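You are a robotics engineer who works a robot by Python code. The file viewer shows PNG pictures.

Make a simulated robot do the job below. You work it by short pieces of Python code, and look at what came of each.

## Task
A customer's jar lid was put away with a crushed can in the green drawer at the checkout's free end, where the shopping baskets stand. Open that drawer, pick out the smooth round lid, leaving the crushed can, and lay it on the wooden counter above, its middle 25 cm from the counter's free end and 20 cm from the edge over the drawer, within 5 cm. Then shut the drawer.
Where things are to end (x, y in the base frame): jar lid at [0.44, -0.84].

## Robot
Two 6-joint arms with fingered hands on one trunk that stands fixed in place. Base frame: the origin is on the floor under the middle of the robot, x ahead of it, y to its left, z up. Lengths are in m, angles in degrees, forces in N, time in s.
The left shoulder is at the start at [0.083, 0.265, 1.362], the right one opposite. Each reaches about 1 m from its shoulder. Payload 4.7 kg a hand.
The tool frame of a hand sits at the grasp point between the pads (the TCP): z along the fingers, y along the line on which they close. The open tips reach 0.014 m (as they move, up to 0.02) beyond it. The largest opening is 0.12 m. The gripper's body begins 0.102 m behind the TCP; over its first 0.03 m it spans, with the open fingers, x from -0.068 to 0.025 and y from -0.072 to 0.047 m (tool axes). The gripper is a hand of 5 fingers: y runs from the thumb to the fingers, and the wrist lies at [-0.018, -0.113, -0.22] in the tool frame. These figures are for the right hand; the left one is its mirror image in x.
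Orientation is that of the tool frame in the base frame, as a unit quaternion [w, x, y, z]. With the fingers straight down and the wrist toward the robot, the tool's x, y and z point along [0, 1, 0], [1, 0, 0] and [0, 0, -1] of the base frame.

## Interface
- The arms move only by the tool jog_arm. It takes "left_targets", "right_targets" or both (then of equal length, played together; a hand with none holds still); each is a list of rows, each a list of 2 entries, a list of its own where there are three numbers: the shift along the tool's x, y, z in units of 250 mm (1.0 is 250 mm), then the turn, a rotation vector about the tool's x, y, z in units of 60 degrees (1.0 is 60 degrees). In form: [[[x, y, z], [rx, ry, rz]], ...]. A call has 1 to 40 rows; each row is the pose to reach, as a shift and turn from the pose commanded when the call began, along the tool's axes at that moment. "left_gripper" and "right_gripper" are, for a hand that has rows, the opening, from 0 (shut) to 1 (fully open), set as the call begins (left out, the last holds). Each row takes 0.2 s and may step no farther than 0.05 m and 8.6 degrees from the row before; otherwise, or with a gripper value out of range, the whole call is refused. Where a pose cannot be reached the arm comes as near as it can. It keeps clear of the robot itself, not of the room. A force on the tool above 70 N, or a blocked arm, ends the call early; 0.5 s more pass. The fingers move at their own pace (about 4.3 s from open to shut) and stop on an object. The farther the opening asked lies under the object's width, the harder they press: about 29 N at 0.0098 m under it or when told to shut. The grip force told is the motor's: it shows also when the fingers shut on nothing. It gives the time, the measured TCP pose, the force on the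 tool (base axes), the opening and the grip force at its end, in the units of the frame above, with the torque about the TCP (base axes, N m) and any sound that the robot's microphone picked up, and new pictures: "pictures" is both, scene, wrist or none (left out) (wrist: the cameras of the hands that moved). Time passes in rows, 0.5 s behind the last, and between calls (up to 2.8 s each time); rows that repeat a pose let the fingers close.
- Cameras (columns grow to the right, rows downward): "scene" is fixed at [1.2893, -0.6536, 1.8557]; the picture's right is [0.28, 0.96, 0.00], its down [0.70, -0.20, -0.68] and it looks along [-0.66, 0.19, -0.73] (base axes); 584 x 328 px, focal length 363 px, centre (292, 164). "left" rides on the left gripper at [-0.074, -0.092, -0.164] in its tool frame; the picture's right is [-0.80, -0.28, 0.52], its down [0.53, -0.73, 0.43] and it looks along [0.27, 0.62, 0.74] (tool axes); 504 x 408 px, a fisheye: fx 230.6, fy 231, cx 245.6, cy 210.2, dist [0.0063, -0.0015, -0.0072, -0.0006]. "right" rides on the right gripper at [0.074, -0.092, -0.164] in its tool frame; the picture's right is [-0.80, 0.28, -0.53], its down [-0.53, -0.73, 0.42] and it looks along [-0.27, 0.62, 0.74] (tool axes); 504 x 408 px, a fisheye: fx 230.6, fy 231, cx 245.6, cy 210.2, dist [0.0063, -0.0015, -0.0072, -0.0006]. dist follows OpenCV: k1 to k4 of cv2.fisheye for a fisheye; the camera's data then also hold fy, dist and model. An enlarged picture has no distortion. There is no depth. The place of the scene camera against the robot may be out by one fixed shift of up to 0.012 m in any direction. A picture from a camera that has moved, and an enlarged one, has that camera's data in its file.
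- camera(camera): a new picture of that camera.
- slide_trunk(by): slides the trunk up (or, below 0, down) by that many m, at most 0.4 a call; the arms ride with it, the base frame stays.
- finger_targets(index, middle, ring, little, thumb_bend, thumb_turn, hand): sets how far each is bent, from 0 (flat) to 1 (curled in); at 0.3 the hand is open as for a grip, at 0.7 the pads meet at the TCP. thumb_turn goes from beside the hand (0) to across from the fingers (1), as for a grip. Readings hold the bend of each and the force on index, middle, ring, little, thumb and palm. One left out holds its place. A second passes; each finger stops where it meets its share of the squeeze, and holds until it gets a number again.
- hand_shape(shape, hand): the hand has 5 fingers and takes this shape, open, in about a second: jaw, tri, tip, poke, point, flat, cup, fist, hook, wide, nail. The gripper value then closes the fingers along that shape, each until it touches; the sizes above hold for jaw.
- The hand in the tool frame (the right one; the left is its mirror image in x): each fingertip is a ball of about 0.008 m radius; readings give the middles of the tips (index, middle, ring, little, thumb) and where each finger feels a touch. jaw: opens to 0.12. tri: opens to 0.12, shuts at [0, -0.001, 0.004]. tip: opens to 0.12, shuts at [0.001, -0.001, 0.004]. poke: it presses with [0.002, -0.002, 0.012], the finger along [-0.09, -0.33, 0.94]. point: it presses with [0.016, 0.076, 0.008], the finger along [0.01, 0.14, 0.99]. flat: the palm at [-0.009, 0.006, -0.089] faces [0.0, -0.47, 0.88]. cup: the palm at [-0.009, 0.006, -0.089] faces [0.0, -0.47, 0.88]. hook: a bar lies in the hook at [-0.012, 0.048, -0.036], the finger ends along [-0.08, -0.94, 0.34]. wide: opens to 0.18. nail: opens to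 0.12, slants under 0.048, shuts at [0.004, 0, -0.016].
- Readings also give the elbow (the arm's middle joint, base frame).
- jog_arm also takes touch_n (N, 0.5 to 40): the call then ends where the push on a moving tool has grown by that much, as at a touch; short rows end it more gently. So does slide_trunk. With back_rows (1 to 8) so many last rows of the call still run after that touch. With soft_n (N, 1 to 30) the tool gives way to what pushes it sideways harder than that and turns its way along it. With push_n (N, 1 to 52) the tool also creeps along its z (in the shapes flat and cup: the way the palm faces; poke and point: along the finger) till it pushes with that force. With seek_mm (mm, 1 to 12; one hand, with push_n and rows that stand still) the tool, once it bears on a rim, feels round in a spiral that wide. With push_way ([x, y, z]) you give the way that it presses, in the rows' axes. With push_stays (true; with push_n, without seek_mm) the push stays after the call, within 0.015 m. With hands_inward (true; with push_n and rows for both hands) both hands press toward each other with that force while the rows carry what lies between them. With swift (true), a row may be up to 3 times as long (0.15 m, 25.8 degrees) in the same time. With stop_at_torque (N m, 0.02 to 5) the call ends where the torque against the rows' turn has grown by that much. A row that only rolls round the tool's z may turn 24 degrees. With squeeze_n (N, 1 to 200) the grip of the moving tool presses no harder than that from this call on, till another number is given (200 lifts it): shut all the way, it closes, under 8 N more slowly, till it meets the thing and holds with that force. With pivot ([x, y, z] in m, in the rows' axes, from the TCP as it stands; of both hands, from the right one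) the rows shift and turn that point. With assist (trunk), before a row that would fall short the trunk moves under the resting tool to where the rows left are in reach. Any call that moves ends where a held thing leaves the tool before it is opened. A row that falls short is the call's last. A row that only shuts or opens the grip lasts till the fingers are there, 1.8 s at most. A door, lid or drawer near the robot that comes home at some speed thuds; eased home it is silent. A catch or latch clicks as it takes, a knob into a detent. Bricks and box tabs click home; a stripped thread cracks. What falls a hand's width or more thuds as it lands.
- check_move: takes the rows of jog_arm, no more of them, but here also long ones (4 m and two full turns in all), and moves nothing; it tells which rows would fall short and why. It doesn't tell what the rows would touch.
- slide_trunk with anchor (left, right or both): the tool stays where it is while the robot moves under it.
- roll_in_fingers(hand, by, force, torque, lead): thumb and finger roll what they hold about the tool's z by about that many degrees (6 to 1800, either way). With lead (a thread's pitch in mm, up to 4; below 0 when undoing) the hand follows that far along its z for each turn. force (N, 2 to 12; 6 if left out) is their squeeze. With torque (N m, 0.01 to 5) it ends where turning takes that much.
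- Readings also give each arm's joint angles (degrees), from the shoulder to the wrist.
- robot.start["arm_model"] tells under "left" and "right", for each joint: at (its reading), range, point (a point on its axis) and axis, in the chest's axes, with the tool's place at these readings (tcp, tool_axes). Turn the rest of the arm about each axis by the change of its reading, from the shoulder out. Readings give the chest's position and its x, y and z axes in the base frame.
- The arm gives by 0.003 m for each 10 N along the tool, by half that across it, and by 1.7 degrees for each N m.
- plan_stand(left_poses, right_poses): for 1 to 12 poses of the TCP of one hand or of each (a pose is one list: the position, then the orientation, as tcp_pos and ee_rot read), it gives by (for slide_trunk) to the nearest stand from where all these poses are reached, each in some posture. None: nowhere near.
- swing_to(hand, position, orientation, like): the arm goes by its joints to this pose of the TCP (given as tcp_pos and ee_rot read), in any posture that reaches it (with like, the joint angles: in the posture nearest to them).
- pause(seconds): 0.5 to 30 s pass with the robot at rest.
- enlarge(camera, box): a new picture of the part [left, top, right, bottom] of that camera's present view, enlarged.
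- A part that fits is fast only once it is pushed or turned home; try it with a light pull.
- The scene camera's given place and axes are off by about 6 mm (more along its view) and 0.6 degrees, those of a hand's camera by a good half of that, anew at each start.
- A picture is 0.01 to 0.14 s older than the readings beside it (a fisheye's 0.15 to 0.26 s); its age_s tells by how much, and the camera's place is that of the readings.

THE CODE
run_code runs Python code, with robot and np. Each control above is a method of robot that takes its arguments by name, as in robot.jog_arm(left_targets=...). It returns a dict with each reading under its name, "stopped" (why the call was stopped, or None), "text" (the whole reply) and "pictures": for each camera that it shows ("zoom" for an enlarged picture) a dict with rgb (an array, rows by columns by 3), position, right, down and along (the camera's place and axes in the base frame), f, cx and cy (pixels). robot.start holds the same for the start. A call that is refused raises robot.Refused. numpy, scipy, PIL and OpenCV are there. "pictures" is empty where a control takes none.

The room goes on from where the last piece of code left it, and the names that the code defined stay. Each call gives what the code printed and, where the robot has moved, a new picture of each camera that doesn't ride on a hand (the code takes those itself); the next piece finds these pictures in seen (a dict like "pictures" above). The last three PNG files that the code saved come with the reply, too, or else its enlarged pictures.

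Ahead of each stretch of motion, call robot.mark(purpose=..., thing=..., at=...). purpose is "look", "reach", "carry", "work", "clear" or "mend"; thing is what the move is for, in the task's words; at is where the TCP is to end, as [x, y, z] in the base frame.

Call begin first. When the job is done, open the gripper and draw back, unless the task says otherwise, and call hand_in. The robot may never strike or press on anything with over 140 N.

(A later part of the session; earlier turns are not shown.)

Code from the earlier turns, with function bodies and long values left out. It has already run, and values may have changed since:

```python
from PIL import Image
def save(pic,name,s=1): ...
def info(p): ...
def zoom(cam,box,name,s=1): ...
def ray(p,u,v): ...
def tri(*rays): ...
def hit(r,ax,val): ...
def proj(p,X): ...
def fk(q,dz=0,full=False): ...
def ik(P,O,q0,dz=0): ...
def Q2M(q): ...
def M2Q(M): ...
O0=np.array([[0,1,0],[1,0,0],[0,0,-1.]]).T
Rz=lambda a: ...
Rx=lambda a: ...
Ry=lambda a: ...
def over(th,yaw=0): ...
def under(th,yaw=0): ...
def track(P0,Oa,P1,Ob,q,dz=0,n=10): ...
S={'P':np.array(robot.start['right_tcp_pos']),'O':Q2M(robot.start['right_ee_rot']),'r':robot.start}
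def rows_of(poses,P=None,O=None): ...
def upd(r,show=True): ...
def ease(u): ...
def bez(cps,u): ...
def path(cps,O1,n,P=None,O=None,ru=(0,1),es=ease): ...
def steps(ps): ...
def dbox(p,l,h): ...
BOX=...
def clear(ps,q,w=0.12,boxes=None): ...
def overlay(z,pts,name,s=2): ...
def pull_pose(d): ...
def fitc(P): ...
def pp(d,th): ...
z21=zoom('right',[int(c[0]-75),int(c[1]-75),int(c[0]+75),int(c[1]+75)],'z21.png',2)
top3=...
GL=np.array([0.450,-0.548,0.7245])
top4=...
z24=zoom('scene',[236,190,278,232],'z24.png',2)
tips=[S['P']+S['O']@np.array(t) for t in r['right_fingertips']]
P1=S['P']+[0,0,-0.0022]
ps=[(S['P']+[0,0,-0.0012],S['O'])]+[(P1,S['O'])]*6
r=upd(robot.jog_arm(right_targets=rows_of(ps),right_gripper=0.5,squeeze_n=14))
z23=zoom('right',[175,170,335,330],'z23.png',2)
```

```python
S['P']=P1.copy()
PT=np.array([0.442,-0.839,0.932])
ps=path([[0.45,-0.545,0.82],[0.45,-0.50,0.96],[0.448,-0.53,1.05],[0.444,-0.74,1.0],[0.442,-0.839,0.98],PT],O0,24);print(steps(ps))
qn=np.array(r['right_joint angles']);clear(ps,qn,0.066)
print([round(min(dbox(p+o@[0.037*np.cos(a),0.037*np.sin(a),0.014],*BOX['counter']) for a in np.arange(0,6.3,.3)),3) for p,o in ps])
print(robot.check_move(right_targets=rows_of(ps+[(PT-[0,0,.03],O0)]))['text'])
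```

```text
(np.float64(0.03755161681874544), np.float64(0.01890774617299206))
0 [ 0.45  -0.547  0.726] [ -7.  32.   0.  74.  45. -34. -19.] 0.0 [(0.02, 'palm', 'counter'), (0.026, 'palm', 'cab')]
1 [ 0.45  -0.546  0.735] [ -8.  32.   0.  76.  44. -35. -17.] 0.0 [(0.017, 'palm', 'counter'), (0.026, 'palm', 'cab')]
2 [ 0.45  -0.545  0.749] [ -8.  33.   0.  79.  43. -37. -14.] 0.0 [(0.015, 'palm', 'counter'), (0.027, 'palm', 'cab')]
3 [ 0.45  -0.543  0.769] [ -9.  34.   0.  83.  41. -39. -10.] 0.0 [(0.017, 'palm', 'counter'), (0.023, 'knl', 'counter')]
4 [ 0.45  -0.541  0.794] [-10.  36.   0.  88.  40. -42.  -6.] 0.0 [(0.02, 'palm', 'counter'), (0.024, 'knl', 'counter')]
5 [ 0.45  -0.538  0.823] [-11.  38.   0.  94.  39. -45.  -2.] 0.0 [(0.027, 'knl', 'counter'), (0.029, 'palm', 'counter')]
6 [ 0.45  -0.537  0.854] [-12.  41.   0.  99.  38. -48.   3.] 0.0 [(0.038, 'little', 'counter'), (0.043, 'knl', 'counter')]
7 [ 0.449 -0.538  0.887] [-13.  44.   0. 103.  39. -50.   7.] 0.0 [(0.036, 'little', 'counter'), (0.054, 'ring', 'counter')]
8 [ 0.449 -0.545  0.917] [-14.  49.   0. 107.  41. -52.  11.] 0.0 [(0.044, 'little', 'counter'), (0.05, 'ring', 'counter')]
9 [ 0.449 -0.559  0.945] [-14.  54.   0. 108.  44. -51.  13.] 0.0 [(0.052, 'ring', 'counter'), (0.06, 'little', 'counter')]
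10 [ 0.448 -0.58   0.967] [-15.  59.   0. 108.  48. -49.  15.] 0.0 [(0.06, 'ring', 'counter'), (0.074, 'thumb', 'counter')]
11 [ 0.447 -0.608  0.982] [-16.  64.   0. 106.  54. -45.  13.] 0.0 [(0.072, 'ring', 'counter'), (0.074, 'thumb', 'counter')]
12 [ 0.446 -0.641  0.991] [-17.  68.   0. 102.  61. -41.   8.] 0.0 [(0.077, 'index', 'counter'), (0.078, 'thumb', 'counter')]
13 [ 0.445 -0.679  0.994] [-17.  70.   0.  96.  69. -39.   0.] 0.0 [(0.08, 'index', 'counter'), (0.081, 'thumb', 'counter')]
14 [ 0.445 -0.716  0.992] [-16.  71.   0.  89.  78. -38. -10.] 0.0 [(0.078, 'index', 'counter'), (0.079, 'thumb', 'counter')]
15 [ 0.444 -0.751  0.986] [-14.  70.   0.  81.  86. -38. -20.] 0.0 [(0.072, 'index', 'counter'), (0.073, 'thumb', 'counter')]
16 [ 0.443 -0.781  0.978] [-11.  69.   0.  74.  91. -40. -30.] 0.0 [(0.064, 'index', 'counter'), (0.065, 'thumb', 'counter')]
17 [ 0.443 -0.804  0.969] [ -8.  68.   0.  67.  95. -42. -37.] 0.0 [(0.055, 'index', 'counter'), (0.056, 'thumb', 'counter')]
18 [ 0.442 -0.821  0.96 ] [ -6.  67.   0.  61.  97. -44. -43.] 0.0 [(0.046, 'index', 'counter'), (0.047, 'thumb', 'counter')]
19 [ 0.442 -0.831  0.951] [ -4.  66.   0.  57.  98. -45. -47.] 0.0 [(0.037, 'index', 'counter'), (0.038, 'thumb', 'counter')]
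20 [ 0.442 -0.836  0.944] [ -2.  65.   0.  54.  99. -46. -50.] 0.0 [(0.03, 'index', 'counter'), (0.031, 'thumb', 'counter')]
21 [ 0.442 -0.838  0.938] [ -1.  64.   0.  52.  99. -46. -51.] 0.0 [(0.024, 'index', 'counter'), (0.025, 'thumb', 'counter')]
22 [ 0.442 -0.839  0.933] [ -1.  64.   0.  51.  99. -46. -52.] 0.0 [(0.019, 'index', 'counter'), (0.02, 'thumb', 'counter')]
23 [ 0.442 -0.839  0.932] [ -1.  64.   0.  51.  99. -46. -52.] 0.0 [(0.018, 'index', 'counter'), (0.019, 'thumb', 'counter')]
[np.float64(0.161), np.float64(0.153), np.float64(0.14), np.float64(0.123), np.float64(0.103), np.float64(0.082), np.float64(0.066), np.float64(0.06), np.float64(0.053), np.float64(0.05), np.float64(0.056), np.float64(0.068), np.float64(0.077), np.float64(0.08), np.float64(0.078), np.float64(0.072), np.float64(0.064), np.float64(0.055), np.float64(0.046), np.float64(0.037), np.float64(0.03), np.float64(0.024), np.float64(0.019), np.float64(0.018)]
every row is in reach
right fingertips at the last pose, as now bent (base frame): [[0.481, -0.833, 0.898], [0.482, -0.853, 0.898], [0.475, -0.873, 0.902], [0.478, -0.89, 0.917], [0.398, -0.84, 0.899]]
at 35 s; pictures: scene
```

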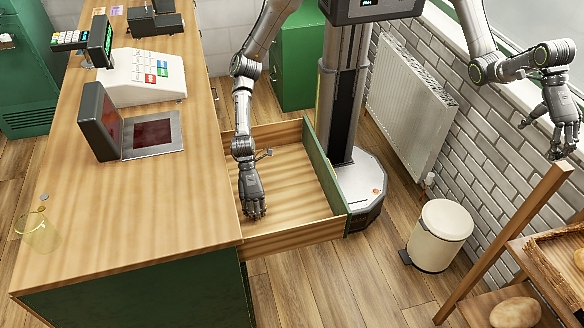

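```python
robot.mark(purpose='carry',thing='jar lid',at=[0.442,-0.839,0.913])
r=upd(robot.jog_arm(right_targets=rows_of(ps)))
print(r['stopped'])
z25=zoom('right',[175,170,335,330],'z25.png',2)
z26=zoom('scene',[125,110,225,220],'z26.png',2)
```

```text
t: 41.3
right_tcp_pos: [0.4411, -0.8397, 0.9326]
right_ee_rot: [0.002, 0.709, 0.706, 0.0]
right_contact_force: [-0.6, -1.0, 0.2]
right_wrist_torque: [-0.01, 0.0, 0.0]
right_gripper_width: 0.0645
right_gripper_force: 12.3
right_shape: jaw
right_bend: [0.49, 0.48, 0.53, 0.53, 0.5, 1.0]
right_finger forces: [7.5, 5.0, 0.0, 0.0, 12.0, 0.1]
right_fingertips: [[0.0083, 0.0399, 0.0042], [-0.0128, 0.041, 0.0038], [-0.0322, 0.0337, 0.0005], [-0.0496, 0.0356, -0.0155], [0.0003, -0.0429, 0.0029]]
right_touch: [[0.0056, 0.0349, 0.0038], [-0.0108, 0.035, 0.0039], -, -, [-0.0012, -0.0354, 0.002]]
right_joint angles: [-2.8, 64.5, 0.0, 53.6, 99.7, -44.6, -50.5]
right_elbow: [0.0859, -0.6543, 1.2625]
right joints allow a turn about the tool's z of: [160.0, -20.0]
trunk travel left (down, up): [-0.924, 0.016]
chest position: [0.0052, -0.0028, 1.4461]
chest axes: [[1.0, 0.0, -0.0033], [0.0, 1.0, 0.0021], [0.0033, -0.0021, 1.0]]
None
z25.png ({'position': array([ 0.3503, -0.765 ,  1.097 ]), 'right': array([ 0.2726, -0.8038,  0.5288]), 'down': array([-0.7332, -0.5293, -0.4268]), 'along': array([ 0.623 , -0.2715, -0.7337]), 'f': 629.9, 'cx': 219.3, 'cy': 119.8, 'age_s': 0.215}, (504, 504, 3))
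z26.png ({'position': array([ 1.2893, -0.6536,  1.8557]), 'right': array([0.2787, 0.9604, 0.    ]), 'down': array([ 0.7018, -0.2036, -0.6826]), 'along': array([-0.6556,  0.1902, -0.7308]), 'f': 1081.6, 'cx': 640.9, 'cy': 161.0, 'age_s': 0.034}, (328, 584, 3))
at 41 s; pictures: scene, z25.png, z26.png
```

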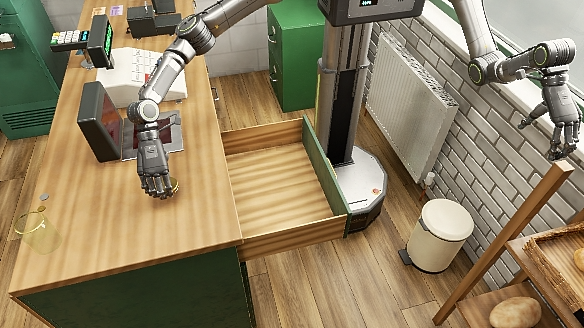

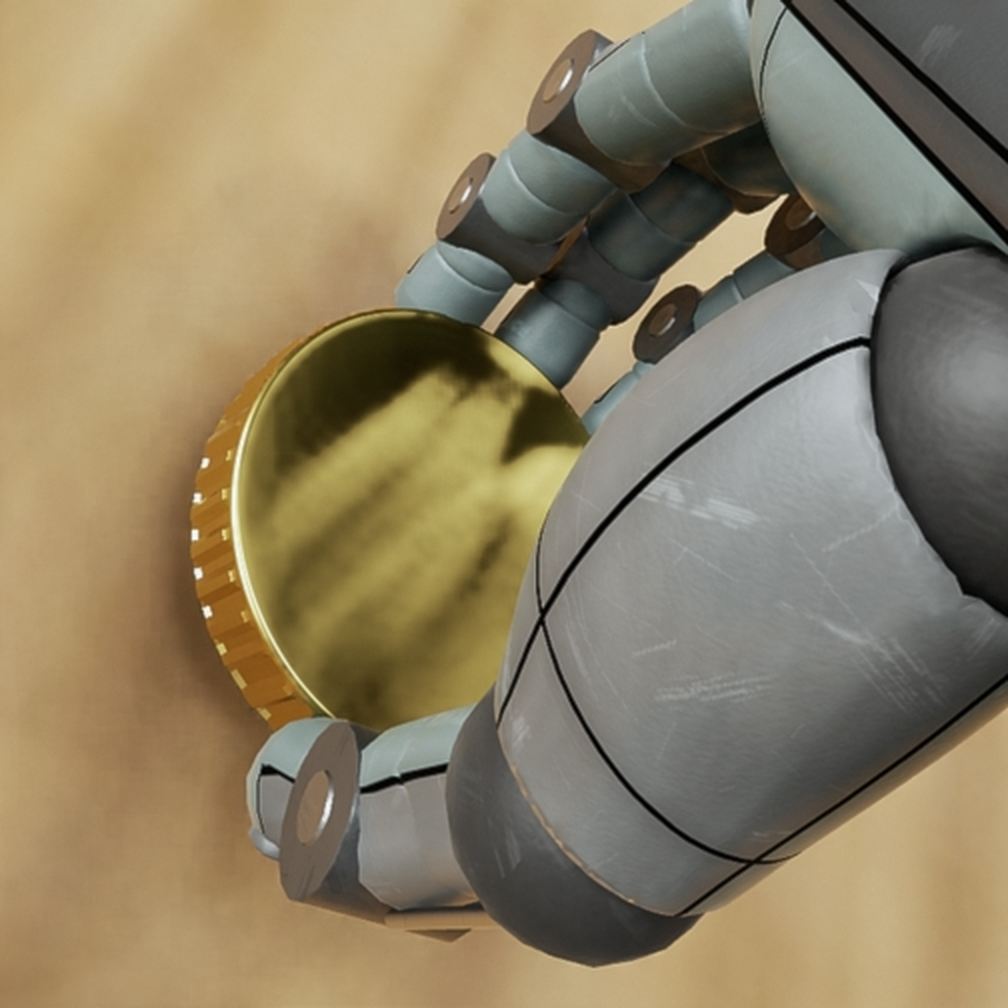

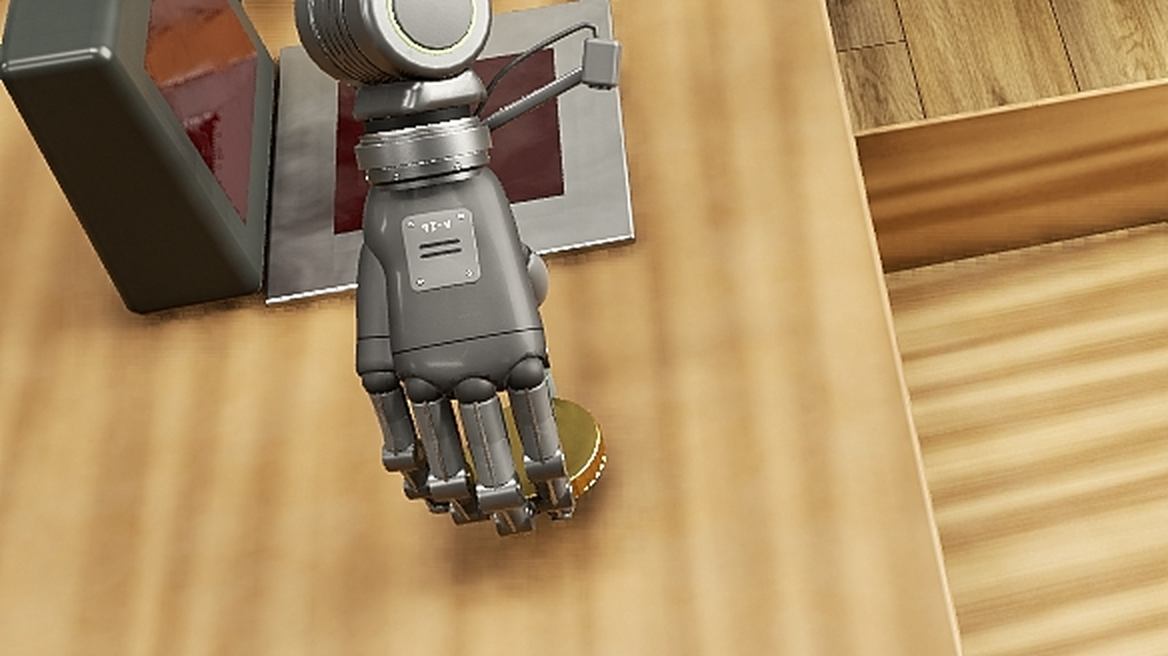

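```python
robot.mark(purpose='carry',thing='jar lid',at=[0.441,-0.84,0.913])
dzs=[0.004,0.008,0.011]+list(np.arange(0.013,0.036,0.002))
r=upd(robot.jog_arm(right_targets=rows_of([(S['P']-[0,0,d],S['O']) for d in dzs]),touch_n=2.5))
print(r['stopped'])
z25=zoom('right',[175,170,335,330],'z25.png',2)
```

```text
t: 43.7
right_tcp_pos: [0.4409, -0.8399, 0.9148]
right_ee_rot: [0.001, 0.709, 0.705, 0.0]
right_contact_force: [0.3, -0.8, 0.7]
right_wrist_torque: [0.0, 0.05, -0.02]
right_gripper_width: 0.0642
right_gripper_force: 12.4
right_shape: jaw
right_bend: [0.49, 0.48, 0.53, 0.53, 0.5, 1.0]
right_finger forces: [7.5, 5.1, 0.1, 0.1, 12.3, 0.0]
right_fingertips: [[0.0083, 0.0399, 0.0042], [-0.0128, 0.041, 0.0038], [-0.0322, 0.0337, 0.0005], [-0.0496, 0.0356, -0.0155], [0.0003, -0.0429, 0.0029]]
right_touch: [[0.0054, 0.0351, 0.0044], [-0.0116, 0.0348, 0.0037], -, -, [-0.0014, -0.0372, 0.0044]]
right_joint angles: [-1.0, 62.5, 0.0, 50.1, 99.5, -44.8, -53.7]
right_elbow: [0.0973, -0.646, 1.2483]
right joints allow a turn about the tool's z of: [150.0, -20.0]
trunk travel left (down, up): [-0.923, 0.017]
chest position: [0.0052, -0.0028, 1.4461]
chest axes: [[1.0, 0.0, -0.0033], [0.0, 1.0, 0.0021], [0.0033, -0.0021, 1.0]]
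stopped in row 9 (right hand): the force on the tool changed by as much as was asked; the commanded pose now lies on the row's line, as far along as the tool got
stopped in row 9 (right hand): the force on the tool changed by as much as was asked; the commanded pose now lies on the row's line, as far along as the tool got
z25.png ({'position': array([ 0.3505, -0.7663,  1.0773]), 'right': array([ 0.2751, -0.8049,  0.5259]), 'down': array([-0.7342, -0.529 , -0.4256]), 'along': array([ 0.6207, -0.2691, -0.7365]), 'f': 629.9, 'cx': 219.3, 'cy': 119.8, 'age_s': 0.195}, (504, 504, 3))
at 44 s; pictures: scene, z25.png
```

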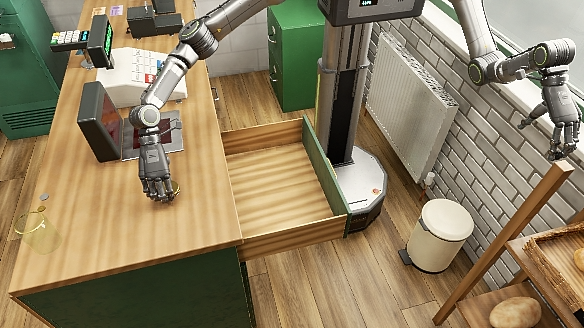

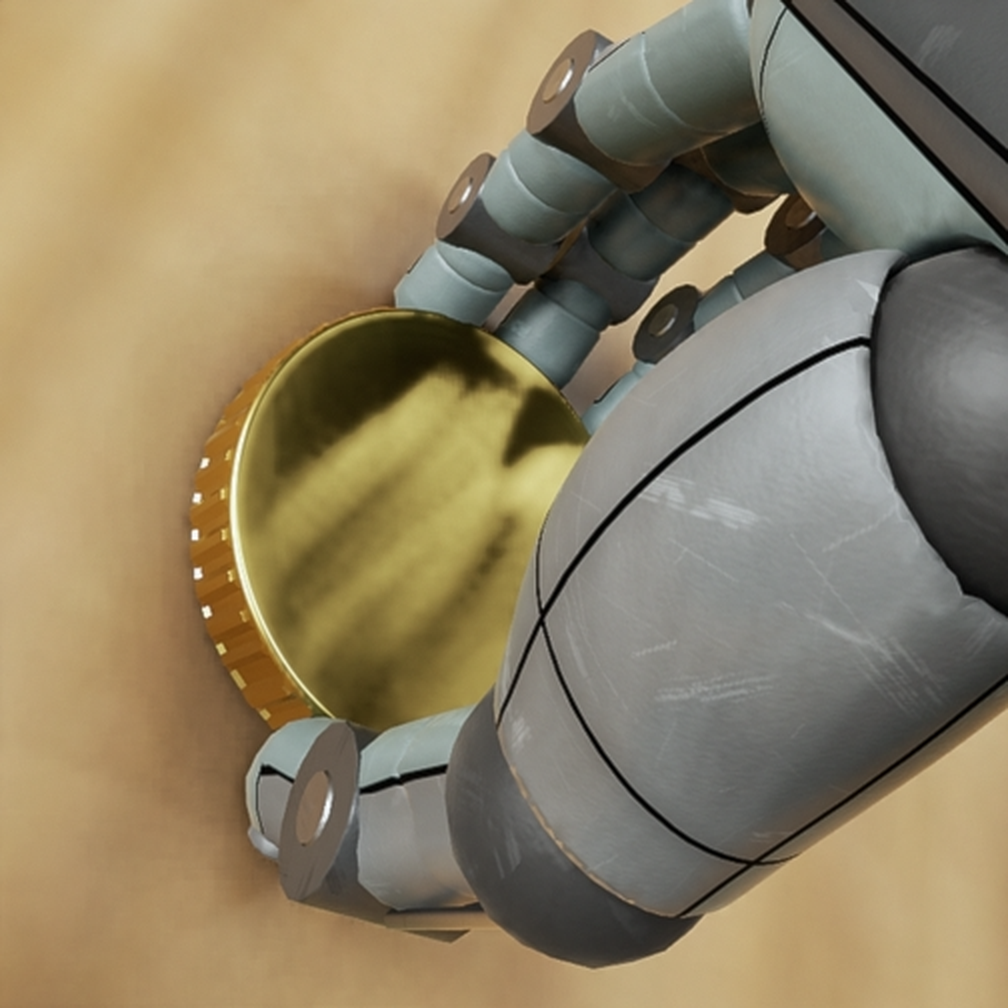

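```python
Pa=S['P'].copy();Oa=S['O'].copy()
ps=[(Pa,Oa)]*4+[(Pa+np.array([0,0.012*u**3,0.055*ease(u)]),Oa) for u in np.linspace(0,1,6)[1:]]
robot.mark(purpose='clear',thing='jar lid',at=ps[-1][0].tolist())
r=upd(robot.jog_arm(right_targets=rows_of(ps),right_gripper=0.73))
print(r['stopped'])
z26=zoom('scene',[125,130,225,220],'z26.png',2)
z25=zoom('right',[150,200,310,360],'z25.png',2)
BOX['front']=([0.11,-0.28,0.70],[0.67,-0.26,0.865]);BOX['handle']=([0.325,-0.26,0.782],[0.457,-0.23,0.794])
OP=under(64,-5)
ps3=path([[0.45,-0.62,1.0],[0.48,-0.33,1.0],[0.50,-0.20,0.99],[0.50,-0.21,0.90],[0.50,-0.222,0.80]],OP,26,ru=(0,0.9));print(steps(ps3))
qn=np.array(r['right_joint angles']);clear(ps3,qn,0.02)
print(robot.check_move(right_targets=rows_of(ps3))['text'])
```

```text
t: 47.1
right_tcp_pos: [0.4409, -0.828, 0.969]
right_ee_rot: [0.001, 0.709, 0.706, 0.0]
right_contact_force: [0.1, -0.8, -0.2]
right_wrist_torque: [0.04, -0.02, 0.04]
right_gripper_width: 0.0873
right_gripper_force: 0.0
right_shape: jaw
right_bend: [0.41, 0.4, 0.41, 0.41, 0.41, 0.99]
right_finger forces: [0.0, 0.0, 0.1, 0.1, 0.1, 0.0]
right_fingertips: [[0.008, 0.0523, 0.004], [-0.0129, 0.0538, 0.0047], [-0.0328, 0.053, 0.0008], [-0.0499, 0.0539, -0.0161], [0.0001, -0.0538, 0.0029]]
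right_joint angles: [-7.4, 68.7, 0.0, 62.5, 99.1, -43.0, -42.2]
right_elbow: [0.0658, -0.6635, 1.2889]
right joints allow a turn about the tool's z of: [170.0, -40.0]
trunk travel left (down, up): [-0.923, 0.017]
chest position: [0.0052, -0.0028, 1.4461]
chest axes: [[1.0, 0.0, -0.0033], [0.0, 1.0, 0.0021], [0.0033, -0.0021, 1.0]]
None
z26.png ({'position': array([ 1.2893, -0.6536,  1.8557]), 'right': array([0.2787, 0.9604, 0.    ]), 'down': array([ 0.7018, -0.2036, -0.6826]), 'along': array([-0.6556,  0.1902, -0.7308]), 'f': 1321.9, 'cx': 718.4, 'cy': 123.9, 'age_s': 0.026}, (328, 584, 3))
z25.png ({'position': array([ 0.3493, -0.7538,  1.1317]), 'right': array([ 0.2757, -0.8037,  0.5272]), 'down': array([-0.7334, -0.5304, -0.4253]), 'along': array([ 0.6215, -0.2694, -0.7357]), 'f': 585.2, 'cx': 305.7, 'cy': 27.2, 'age_s': 0.207}, (504, 504, 3))
(np.float64(0.054707998570011296), np.float64(5.660898523075091))
0 [ 0.441 -0.823  0.97 ] [ -6.  68.   0.  62.  98. -44. -43.] 0.0 [(0.056, 'index', 'counter'), (0.057, 'thumb', 'counter')]
1 [ 0.442 -0.81   0.972] [ -7.  68.   0.  65.  96. -43. -40.] 0.0 [(0.057, 'index', 'counter'), (0.059, 'thumb', 'counter')]
2 [ 0.443 -0.789  0.974] [ -9.  69.   0.  70.  94. -43. -37.] 0.0 [(0.06, 'index', 'counter'), (0.062, 'thumb', 'counter')]
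3 [ 0.445 -0.759  0.978] [-11.  69.   0.  77.  89. -43. -32.] 0.0 [(0.063, 'index', 'counter'), (0.065, 'thumb', 'counter')]
4 [ 0.447 -0.722  0.981] [-12.  69.   0.  84.  84. -44. -27.] 0.0 [(0.066, 'index', 'counter'), (0.069, 'thumb', 'counter')]
5 [ 0.45  -0.678  0.985] [-12.  68.   0.  91.  77. -46. -21.] 0.0 [(0.069, 'index', 'counter'), (0.073, 'thumb', 'counter')]
6 [ 0.454 -0.629  0.988] [-11.  66.   0.  98.  70. -51. -17.] 0.0 [(0.074, 'index', 'counter'), (0.076, 'thumb', 'counter')]
7 [ 0.459 -0.576  0.99 ] [ -9.  62.   0. 105.  64. -58. -14.] 0.0 [(0.087, 'ring', 'counter'), (0.093, 'thumb', 'counter')]
8 [ 0.464 -0.521  0.99 ] [ -5.  55.   0. 110.  58. -68. -14.] 0.0 [(0.12, 'ring', 'counter'), (0.127, 'little', 'counter')]
9 [ 0.469 -0.468  0.989] [ -1.  48.   0. 115.  53. -78. -16.] 0.0 [(0.164, 'ring', 'counter'), (0.166, 'little', 'counter')]
10 [ 0.474 -0.416  0.987] [  3.  39.   0. 117.  47. -88. -20.] 0.0 [(0.156, 'index', 'front'), (0.18, 'elbow', 'counter')]
11 [ 0.479 -0.369  0.982] [  6.  30.   0. 118.  41. -96. -25.] 0.0 [(0.12, 'index', 'front'), (0.143, 'ring', 'front')]
12 [ 0.484 -0.328  0.974] [   8.   22.    0.  118.   35. -103.  -32.] 0.0 [(0.095, 'index', 'front'), (0.111, 'ring', 'front')]
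13 [ 0.488 -0.294  0.964] [  10.   15.    0.  116.   29. -107.  -40.] 0.0 [(0.079, 'index', 'front'), (0.088, 'ring', 'front')]
14 [ 0.492 -0.267  0.951] [  11.    9.    0.  114.   24. -109.  -47.] 0.0 [(0.067, 'index', 'front'), (0.073, 'ring', 'front')]
15 [ 0.495 -0.246  0.936] [  12.    5.    0.  111.   20. -110.  -54.] 0.0 [(0.058, 'index', 'front'), (0.059, 'ring', 'front')]
16 [ 0.497 -0.232  0.92 ] [  12.    2.    0.  107.   16. -109.  -60.] 0.0 [(0.049, 'ring', 'front'), (0.05, 'thumb', 'front')]
17 [ 0.498 -0.224  0.901] [  12.    0.    0.  104.   14. -108.  -65.] 0.0 [(0.035, 'thumb', 'front'), (0.043, 'ring', 'front')]
18 [ 0.499 -0.219  0.883] [  12.   -1.    0.  100.   12. -106.  -70.] 0.0 [(0.022, 'thumb', 'front'), (0.042, 'ring', 'front')]
19 [ 0.5   -0.217  0.864] [  12.   -2.    0.   97.   11. -105.  -73.] 0.0 [(0.015, 'thumb', 'front'), (0.044, 'ring', 'front')]
20 [ 0.5   -0.218  0.847] [  12.   -2.    0.   94.   10. -103.  -76.] 0.0 [(0.014, 'thumb', 'front'), (0.045, 'ring', 'front')]
21 [ 0.5   -0.219  0.831] [  12.   -2.    0.   91.   10. -101.  -78.] 0.0 [(0.013, 'thumb', 'front'), (0.043, 'index', 'handle')]
22 [ 0.5   -0.22   0.818] [ 12.  -2.   0.  89.  10. -99. -79.] 0.0 [(0.012, 'thumb', 'front'), (0.037, 'index', 'handle')]
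23 [ 0.5   -0.221  0.808] [ 12.  -2.   0.  87.  10. -97. -80.] 0.0 [(0.011, 'thumb', 'front'), (0.034, 'index', 'handle')]
24 [ 0.5   -0.222  0.802] [ 12.  -2.   0.  86.  10. -96. -80.] 0.0 [(0.01, 'thumb', 'front'), (0.031, 'palm', 'front')]
25 [ 0.5   -0.222  0.8  ] [ 12.  -2.   0.  86.  10. -96. -80.] 0.0 [(0.01, 'thumb', 'front'), (0.029, 'palm', 'front')]
every row is in reach
right fingertips at the last pose, as now bent (base frame): [[0.495, -0.177, 0.773], [0.516, -0.177, 0.772], [0.536, -0.177, 0.777], [0.554, -0.171, 0.791], [0.495, -0.271, 0.821]]
at 47 s; pictures: scene, z26.png, z25.png
```

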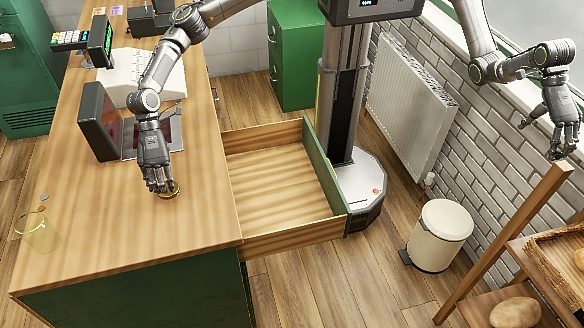

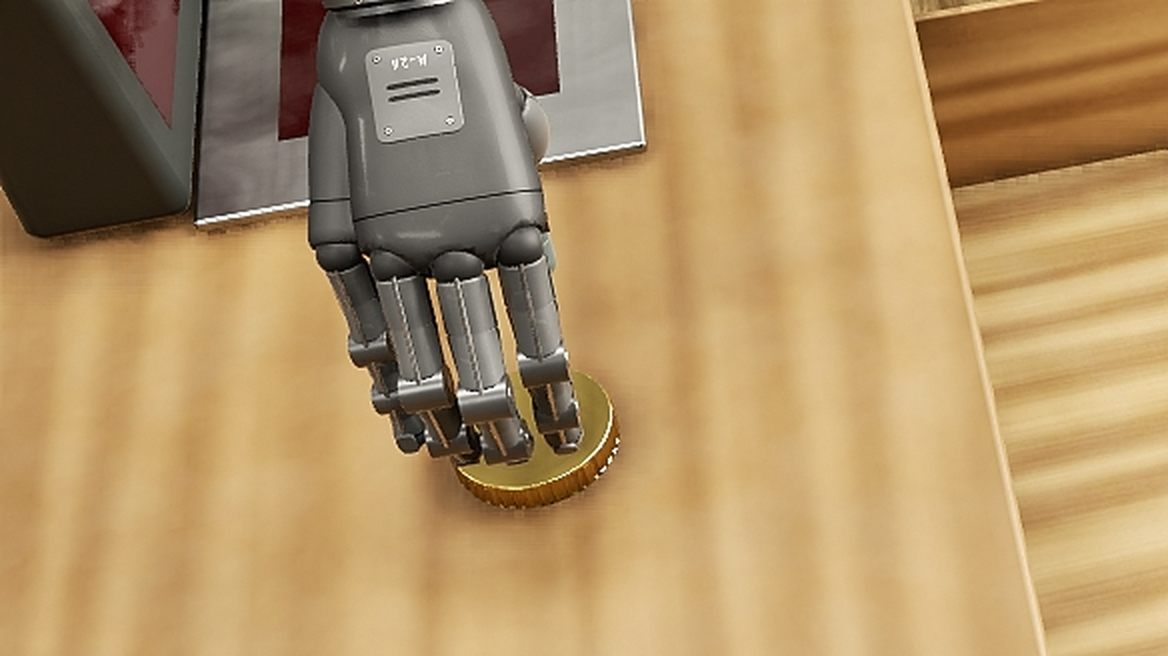

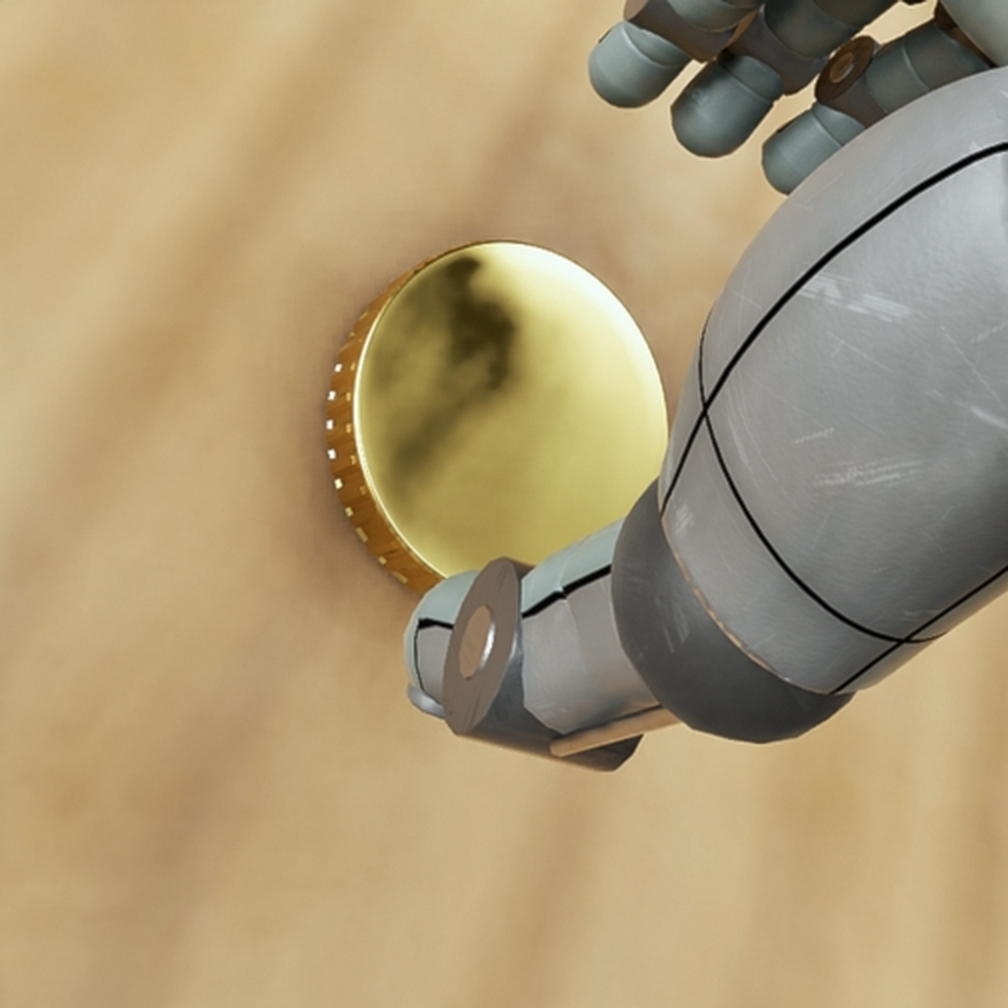

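```python
OP=under(59,-3)
ps3=path([[0.45,-0.62,1.0],[0.48,-0.33,1.0],[0.50,-0.19,0.99],[0.50,-0.205,0.90],[0.50,-0.222,0.797]],OP,30,ru=(0,0.92));print(steps(ps3))
t=robot.check_move(right_targets=rows_of(ps3))['text'];print(t)
if t.startswith('every row'):
    robot.mark(purpose='reach',thing='green drawer',at=ps3[-1][0].tolist())
    r=upd(robot.jog_arm(right_targets=rows_of(ps3),right_gripper=0.0));print(r['stopped'])
    z27=zoom('scene',[255,110,385,260],'z27.png',2)
    z28=zoom('right',[130,170,330,370],'z28.png',2)
    ps4=path([[0.50,-0.598,0.795]],under(32),26);print(steps(ps4))
    clear(ps4[::3]+ps4[-1:],np.array(r['right_joint angles']),0.0,{k:BOX[k] for k in ('counter','till')})
    print(robot.check_move(right_targets=rows_of(ps4))['text'])
```

```text
(np.float64(0.047880632717757464), np.float64(4.97014873014955))
every row is in reach
right fingertips at the last pose, as now bent (base frame): [[0.493, -0.179, 0.766], [0.514, -0.18, 0.766], [0.534, -0.178, 0.77], [0.552, -0.17, 0.783], [0.497, -0.269, 0.822]]
t: 54.2
right_tcp_pos: [0.5001, -0.2224, 0.7976]
right_ee_rot: [-0.006, 0.025, 0.964, -0.265]
right_contact_force: [0.4, -0.1, 0.3]
right_wrist_torque: [-0.03, 0.01, 0.02]
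right_gripper_width: 0.0
right_gripper_force: 2.7
right_shape: jaw
right_bend: [0.7, 0.71, 0.71, 0.43, 0.71, 1.0]
right_finger forces: [0.0, 0.0, 0.1, 0.1, 0.0, 0.1]
right_fingertips: [[0.0079, 0.005, 0.0051], [-0.0133, 0.0035, 0.0041], [-0.0325, 0.0052, -0.0011], [-0.0504, 0.0511, -0.0154], [0.0003, -0.0081, 0.0026]]
right_joint angles: [11.8, -4.1, 0.0, 86.4, 2.5, -96.6, -82.4]
right_elbow: [0.1867, -0.2321, 1.0351]
right joints allow a turn about the tool's z of: [30.0, -60.0]
trunk travel left (down, up): [-0.923, 0.017]
chest position: [0.0058, 0.0004, 1.4464]
chest axes: [[1.0, 0.0, -0.004], [0.0, 1.0, -0.0004], [0.004, 0.0004, 1.0]]
None
z27.png ({'position': array([ 1.2893, -0.6536,  1.8557]), 'right': array([0.2787, 0.9604, 0.    ]), 'down': array([ 0.7018, -0.2036, -0.6826]), 'along': array([-0.6556,  0.1902, -0.7308]), 'f': 793.1, 'cx': 230.8, 'cy': 118.1, 'age_s': 0.027}, (328, 584, 3))
z28.png ({'position': array([ 0.4262, -0.213 ,  0.986 ]), 'right': array([0.8301, 0.4646, 0.3083]), 'down': array([ 0.4855, -0.8741,  0.0102]), 'along': array([ 0.2744,  0.1413, -0.9512]), 'f': 443.6, 'cx': 298.1, 'cy': 88.5, 'age_s': 0.208}, (504, 504, 3))
(np.float64(0.021627009574682596), np.float64(1.5784751154363914))
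0 [ 0.5   -0.224  0.798] [ 12.  -4.   0.  85.   3. -96. -82.] 0.0 [(0.364, 'elbow', 'counter'), (0.387, 'fore', 'counter')]
1 [ 0.5   -0.246  0.797] [ 12.  -2.   0.  85.   3. -96. -83.] 0.0 [(0.351, 'elbow', 'counter'), (0.373, 'fore', 'counter')]
2 [ 0.5   -0.289  0.797] [ 12.   1.   0.  85.   3. -96. -84.] 0.0 [(0.327, 'elbow', 'counter'), (0.333, 'thumb', 'counter')]
3 [ 0.5   -0.346  0.797] [ 12.   6.   0.  84.   3. -96. -85.] 0.0 [(0.277, 'thumb', 'counter'), (0.292, 'index', 'counter')]
4 [ 0.5   -0.41   0.796] [ 12.  11.   0.  82.   4. -94. -87.] 0.0 [(0.216, 'thumb', 'counter'), (0.231, 'index', 'counter')]
5 [ 0.5   -0.474  0.796] [ 12.  16.   0.  79.   4. -91. -89.] 0.0 [(0.156, 'thumb', 'counter'), (0.171, 'index', 'counter')]
6 [ 0.5   -0.531  0.795] [ 12.  20.   0.  76.   3. -88. -90.] 0.0 [(0.106, 'thumb', 'counter'), (0.122, 'index', 'counter')]
7 [ 0.5   -0.574  0.795] [ 12.  22.   0.  72.   3. -84. -91.] 0.0 [(0.073, 'thumb', 'counter'), (0.09, 'index', 'counter')]
8 [ 0.5   -0.596  0.795] [ 13.  24.   0.  70.   3. -82. -92.] 0.0 [(0.061, 'thumb', 'counter'), (0.072, 'palm', 'counter')]
9 [ 0.5   -0.598  0.795] [ 13.  24.   0.  70.   3. -82. -92.] 0.0 [(0.061, 'thumb', 'counter'), (0.07, 'palm', 'counter')]
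every row is in reach
right fingertips at the last pose, as now bent (base frame): [[0.492, -0.599, 0.789], [0.512, -0.599, 0.791], [0.531, -0.595, 0.792], [0.55, -0.558, 0.76], [0.499, -0.604, 0.801]]
at 54 s; pictures: scene, z27.png, z28.png
```

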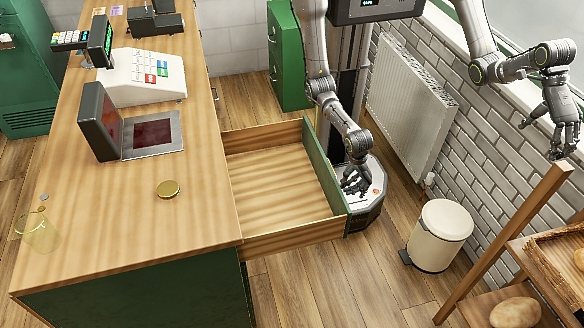

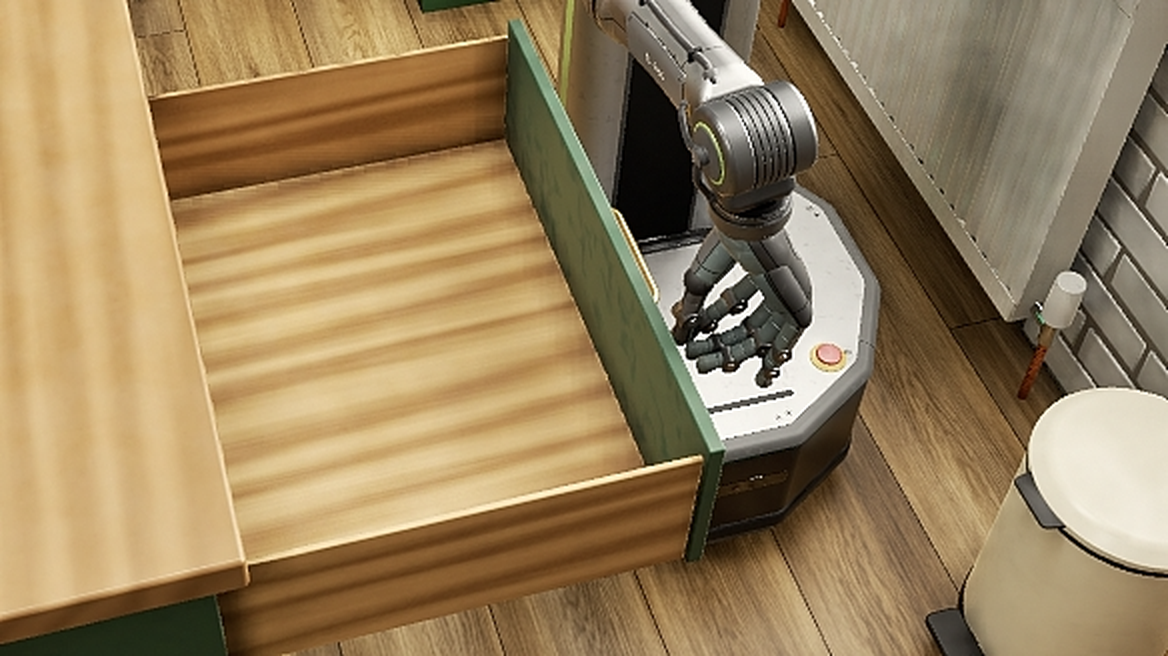

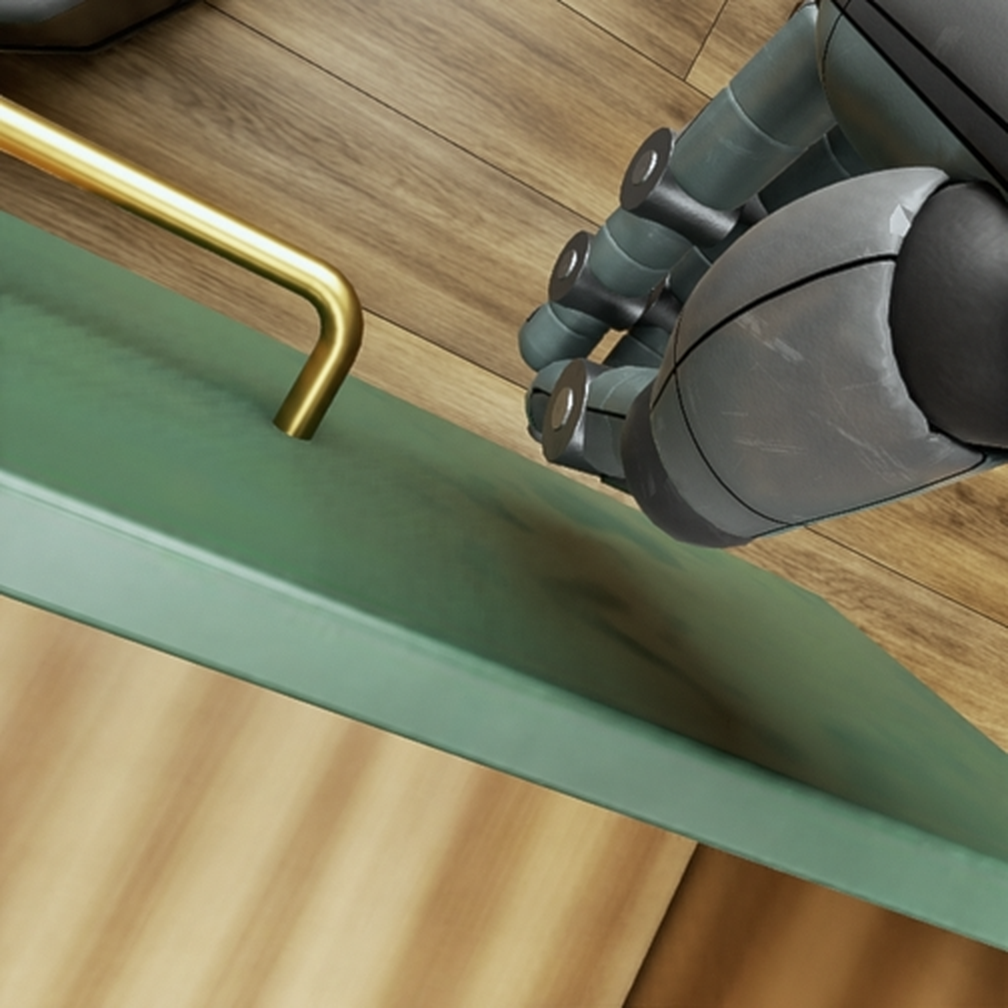

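```python
robot.mark(purpose='work',thing='green drawer',at=[0.50,-0.625,0.795])
r=upd(robot.jog_arm(right_targets=rows_of(ps4)));print(r['stopped'])
if not r['stopped'] and np.linalg.norm(r['right_contact_force'])<15:
    dys=[0.004,0.008,0.012,0.015]+list(np.arange(0.018,0.042,0.002))
    r=upd(robot.jog_arm(right_targets=rows_of([(S['P']-[0,d,0],S['O']) for d in dys]),touch_n=9));print(r['stopped'])
z29=zoom('scene',[190,215,290,300],'z29.png')
z30=zoom('scene',[215,160,255,208],'z30.png',2)
w6=robot.camera(camera='right')['pictures']['right'];save(w6,'w6.png',2)
```

```text
t: 60.0
right_tcp_pos: [0.4992, -0.5965, 0.7951]
right_ee_rot: [-0.004, 0.0, 0.875, -0.484]
right_contact_force: [-0.3, 3.5, -0.8]
right_wrist_torque: [-0.01, -0.01, -0.03]
right_gripper_width: 0.0
right_gripper_force: 7.5
right_shape: jaw
right_bend: [0.67, 0.71, 0.71, 0.49, 0.75, 1.0]
right_finger forces: [0.0, 0.0, 0.1, 0.1, 6.2, 0.0]
right_fingertips: [[0.009, 0.0066, 0.0066], [-0.0128, 0.0043, 0.0049], [-0.0323, 0.0042, 0.0002], [-0.0502, 0.0419, -0.0137], [-0.0006, -0.0031, -0.0006]]
right_touch: [-, -, -, -, [0.0021, -0.0025, 0.0076]]
right_joint angles: [12.0, 23.9, 0.0, 71.4, 2.8, -83.6, -91.6]
right_elbow: [0.1948, -0.437, 1.0727]
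right joints allow a turn about the tool's z of: [180.0, -70.0]
trunk travel left (down, up): [-0.923, 0.017]
chest position: [0.0061, -0.0008, 1.4458]
chest axes: [[1.0, 0.0, -0.0042], [0.0, 1.0, 0.0005], [0.0042, -0.0005, 1.0]]
None
t: 64.2
right_tcp_pos: [0.5004, -0.6349, 0.7972]
right_ee_rot: [-0.004, 0.001, 0.876, -0.483]
right_contact_force: [0.1, 4.6, 0.6]
right_wrist_torque: [-0.02, -0.01, 0.0]
right_gripper_width: 0.0
right_gripper_force: 5.1
right_shape: jaw
right_bend: [0.68, 0.71, 0.71, 0.51, 0.74, 1.0]
right_finger forces: [0.0, 0.0, 0.0, 0.0, 0.1, 0.0]
right_fingertips: [[0.0079, 0.0063, 0.006], [-0.0128, 0.0043, 0.0049], [-0.0328, 0.004, 0.0001], [-0.0511, 0.0405, -0.0142], [-0.0012, -0.002, -0.0007]]
right_joint angles: [12.8, 27.2, 0.0, 67.7, 6.3, -80.9, -93.0]
right_elbow: [0.1986, -0.4568, 1.0837]
right joints allow a turn about the tool's z of: [170.0, -60.0]
trunk travel left (down, up): [-0.923, 0.017]
chest position: [0.0059, -0.0008, 1.4458]
chest axes: [[1.0, -0.0002, -0.004], [0.0002, 1.0, 0.0004], [0.004, -0.0004, 1.0]]
heard: thud
stopped in row 17 (right hand): the force on the tool changed by as much as was asked; the commanded pose now lies on the row's line, as far along as the tool got
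stopped in row 17 (right hand): the force on the tool changed by as much as was asked; the commanded pose now lies on the row's line, as far along as the tool got
z29.png ({'position': array([ 1.2893, -0.6536,  1.8557]), 'right': array([0.2787, 0.9604, 0.    ]), 'down': array([ 0.7018, -0.2036, -0.6826]), 'along': array([-0.6556,  0.1902, -0.7308]), 'f': 1399.7, 'cx': 492.7, 'cy': -196.8, 'age_s': 0.051}, (328, 584, 3))
z30.png ({'position': array([ 1.2893, -0.6536,  1.8557]), 'right': array([0.2787, 0.9604, 0.    ]), 'down': array([ 0.7018, -0.2036, -0.6826]), 'along': array([-0.6556,  0.1902, -0.7308]), 'f': 2478.6, 'cx': 681.5, 'cy': 27.3, 'age_s': 0.051}, (328, 584, 3))
at 64 s; pictures: scene, z29.png, z30.png, w6.png
```

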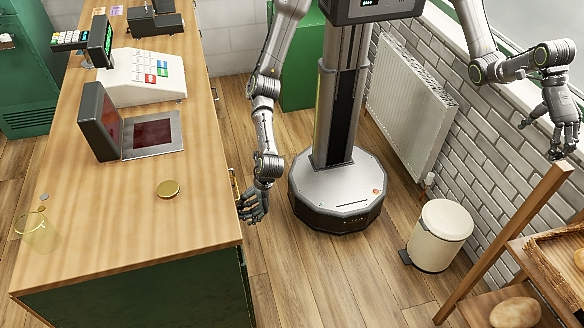

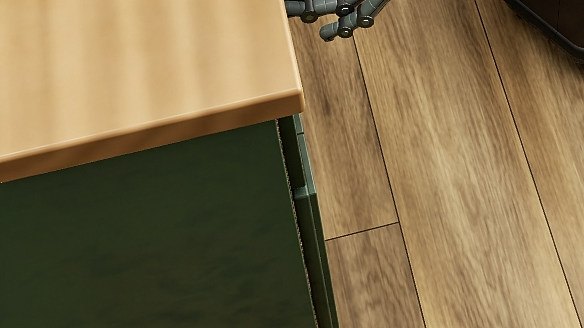

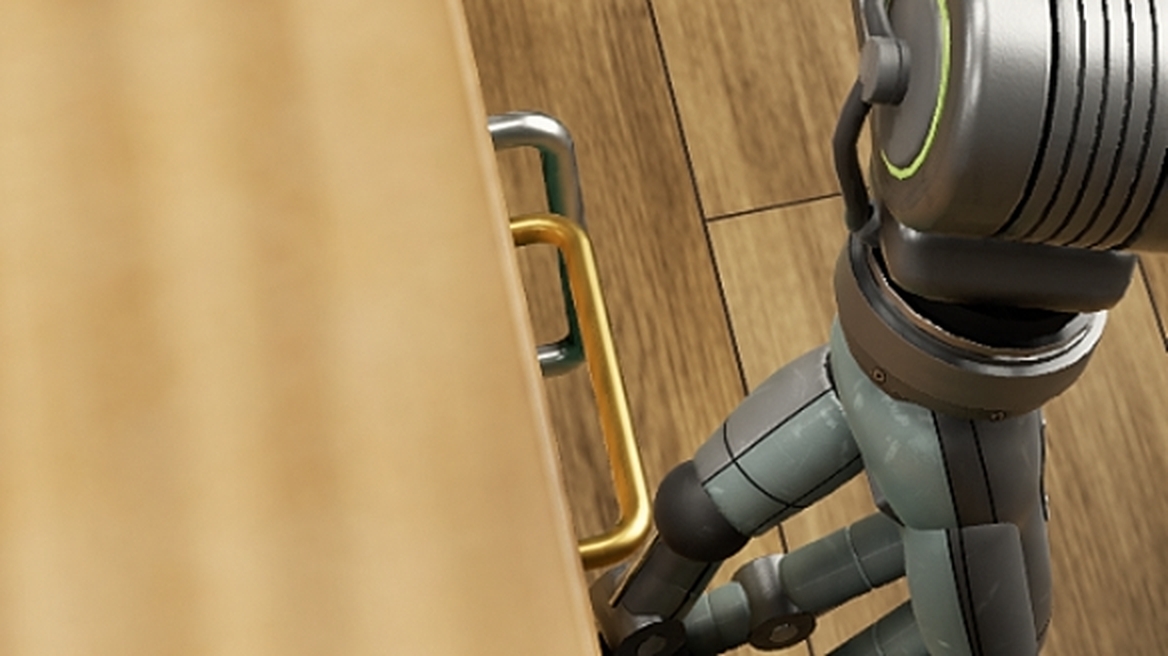

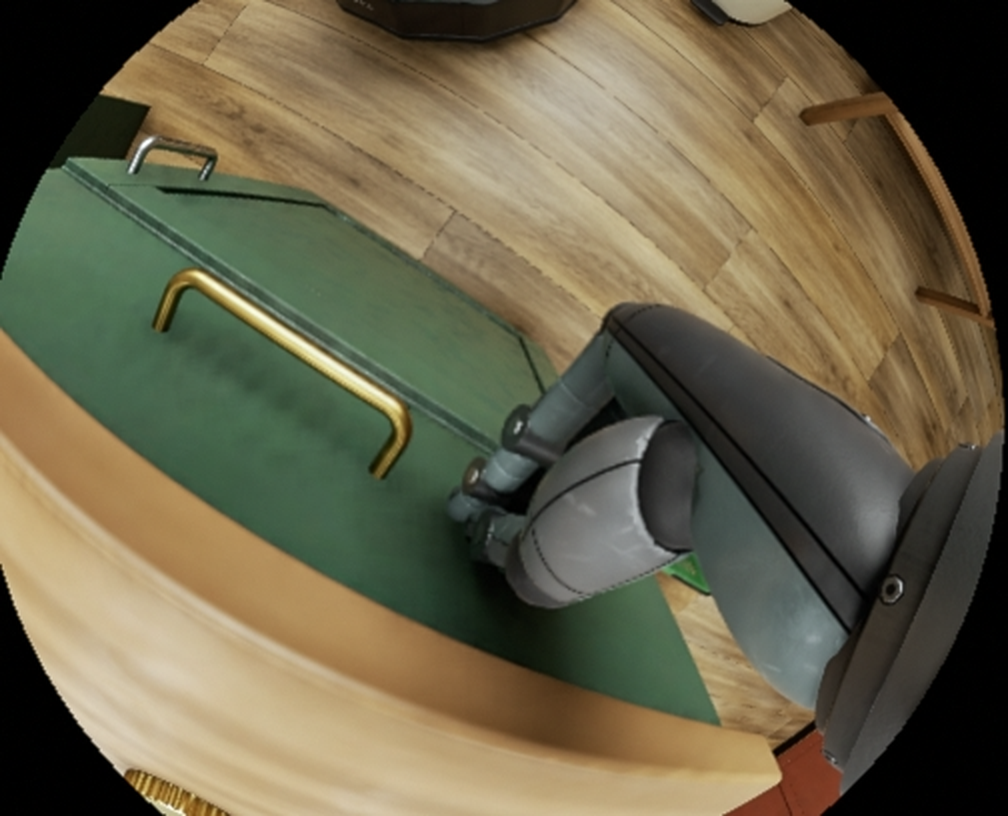

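```python
ps5=path([[0.50,-0.53,0.81],[0.47,-0.45,0.93]],under(50),18,es=lambda u:0.5*ease(u)+0.5*(1-(1-u)**2))
t=robot.check_move(right_targets=rows_of(ps5))['text'];print(t)
if t.startswith('every row'):
    robot.mark(purpose='clear',thing='green drawer',at=ps5[-1][0].tolist())
    r=upd(robot.jog_arm(right_targets=rows_of(ps5),right_gripper=1.0));print(r['stopped'])
z31=zoom('scene',[148,172,188,206],'z31.png',2)
z32=zoom('scene',[215,160,255,208],'z32.png',2)
now=robot.camera(camera='scene')['pictures']['scene']
Image.fromarray(np.vstack([np.asarray(robot.start['pictures']['scene']['rgb']),np.asarray(now['rgb'])]).astype(np.uint8)).resize((1168,1312),Image.LANCZOS).save('cmp.png')
```

```text
every row is in reach
right fingertips at the last pose, as now bent (base frame): [[0.459, -0.447, 0.919], [0.48, -0.448, 0.921], [0.5, -0.444, 0.925], [0.518, -0.408, 0.912], [0.468, -0.449, 0.929]]
t: 68.9
right_tcp_pos: [0.4665, -0.4479, 0.9268]
right_ee_rot: [0.004, -0.001, 0.938, -0.346]
right_contact_force: [-0.6, -0.2, 0.2]
right_wrist_torque: [0.01, 0.01, 0.02]
right_gripper_width: 0.1152
right_gripper_force: 0.0
right_shape: jaw
right_bend: [0.3, 0.3, 0.3, 0.32, 0.33, 0.97]
right_finger forces: [0.0, 0.0, 0.0, 0.1, 0.0, 0.0]
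right_fingertips: [[0.008, 0.0673, 0.0038], [-0.0136, 0.068, 0.004], [-0.0333, 0.0693, -0.0002], [-0.051, 0.0646, -0.0206], [0.0003, -0.069, 0.0018]]
right_joint angles: [9.0, 23.0, 0.0, 107.2, 21.4, -114.3, -81.8]
right_elbow: [0.1747, -0.4314, 1.0666]
right joints allow a turn about the tool's z of: [210.0, 0.0]
trunk travel left (down, up): [-0.923, 0.017]
chest position: [0.0057, -0.0008, 1.4458]
chest axes: [[1.0, 0.0, -0.0038], [0.0, 1.0, 0.0005], [0.0038, -0.0005, 1.0]]
None
z31.png ({'position': array([ 1.2893, -0.6536,  1.8557]), 'right': array([0.2787, 0.9604, 0.    ]), 'down': array([ 0.7018, -0.2036, -0.6826]), 'along': array([-0.6556,  0.1902, -0.7308]), 'f': 3499.1, 'cx': 1488.2, 'cy': -77.2, 'age_s': 0.045}, (328, 584, 3))
z32.png ({'position': array([ 1.2893, -0.6536,  1.8557]), 'right': array([0.2787, 0.9604, 0.    ]), 'down': array([ 0.7018, -0.2036, -0.6826]), 'along': array([-0.6556,  0.1902, -0.7308]), 'f': 2478.6, 'cx': 681.5, 'cy': 27.3, 'age_s': 0.045}, (328, 584, 3))
at 69 s; pictures: scene, z31.png, z32.png, cmp.png
```

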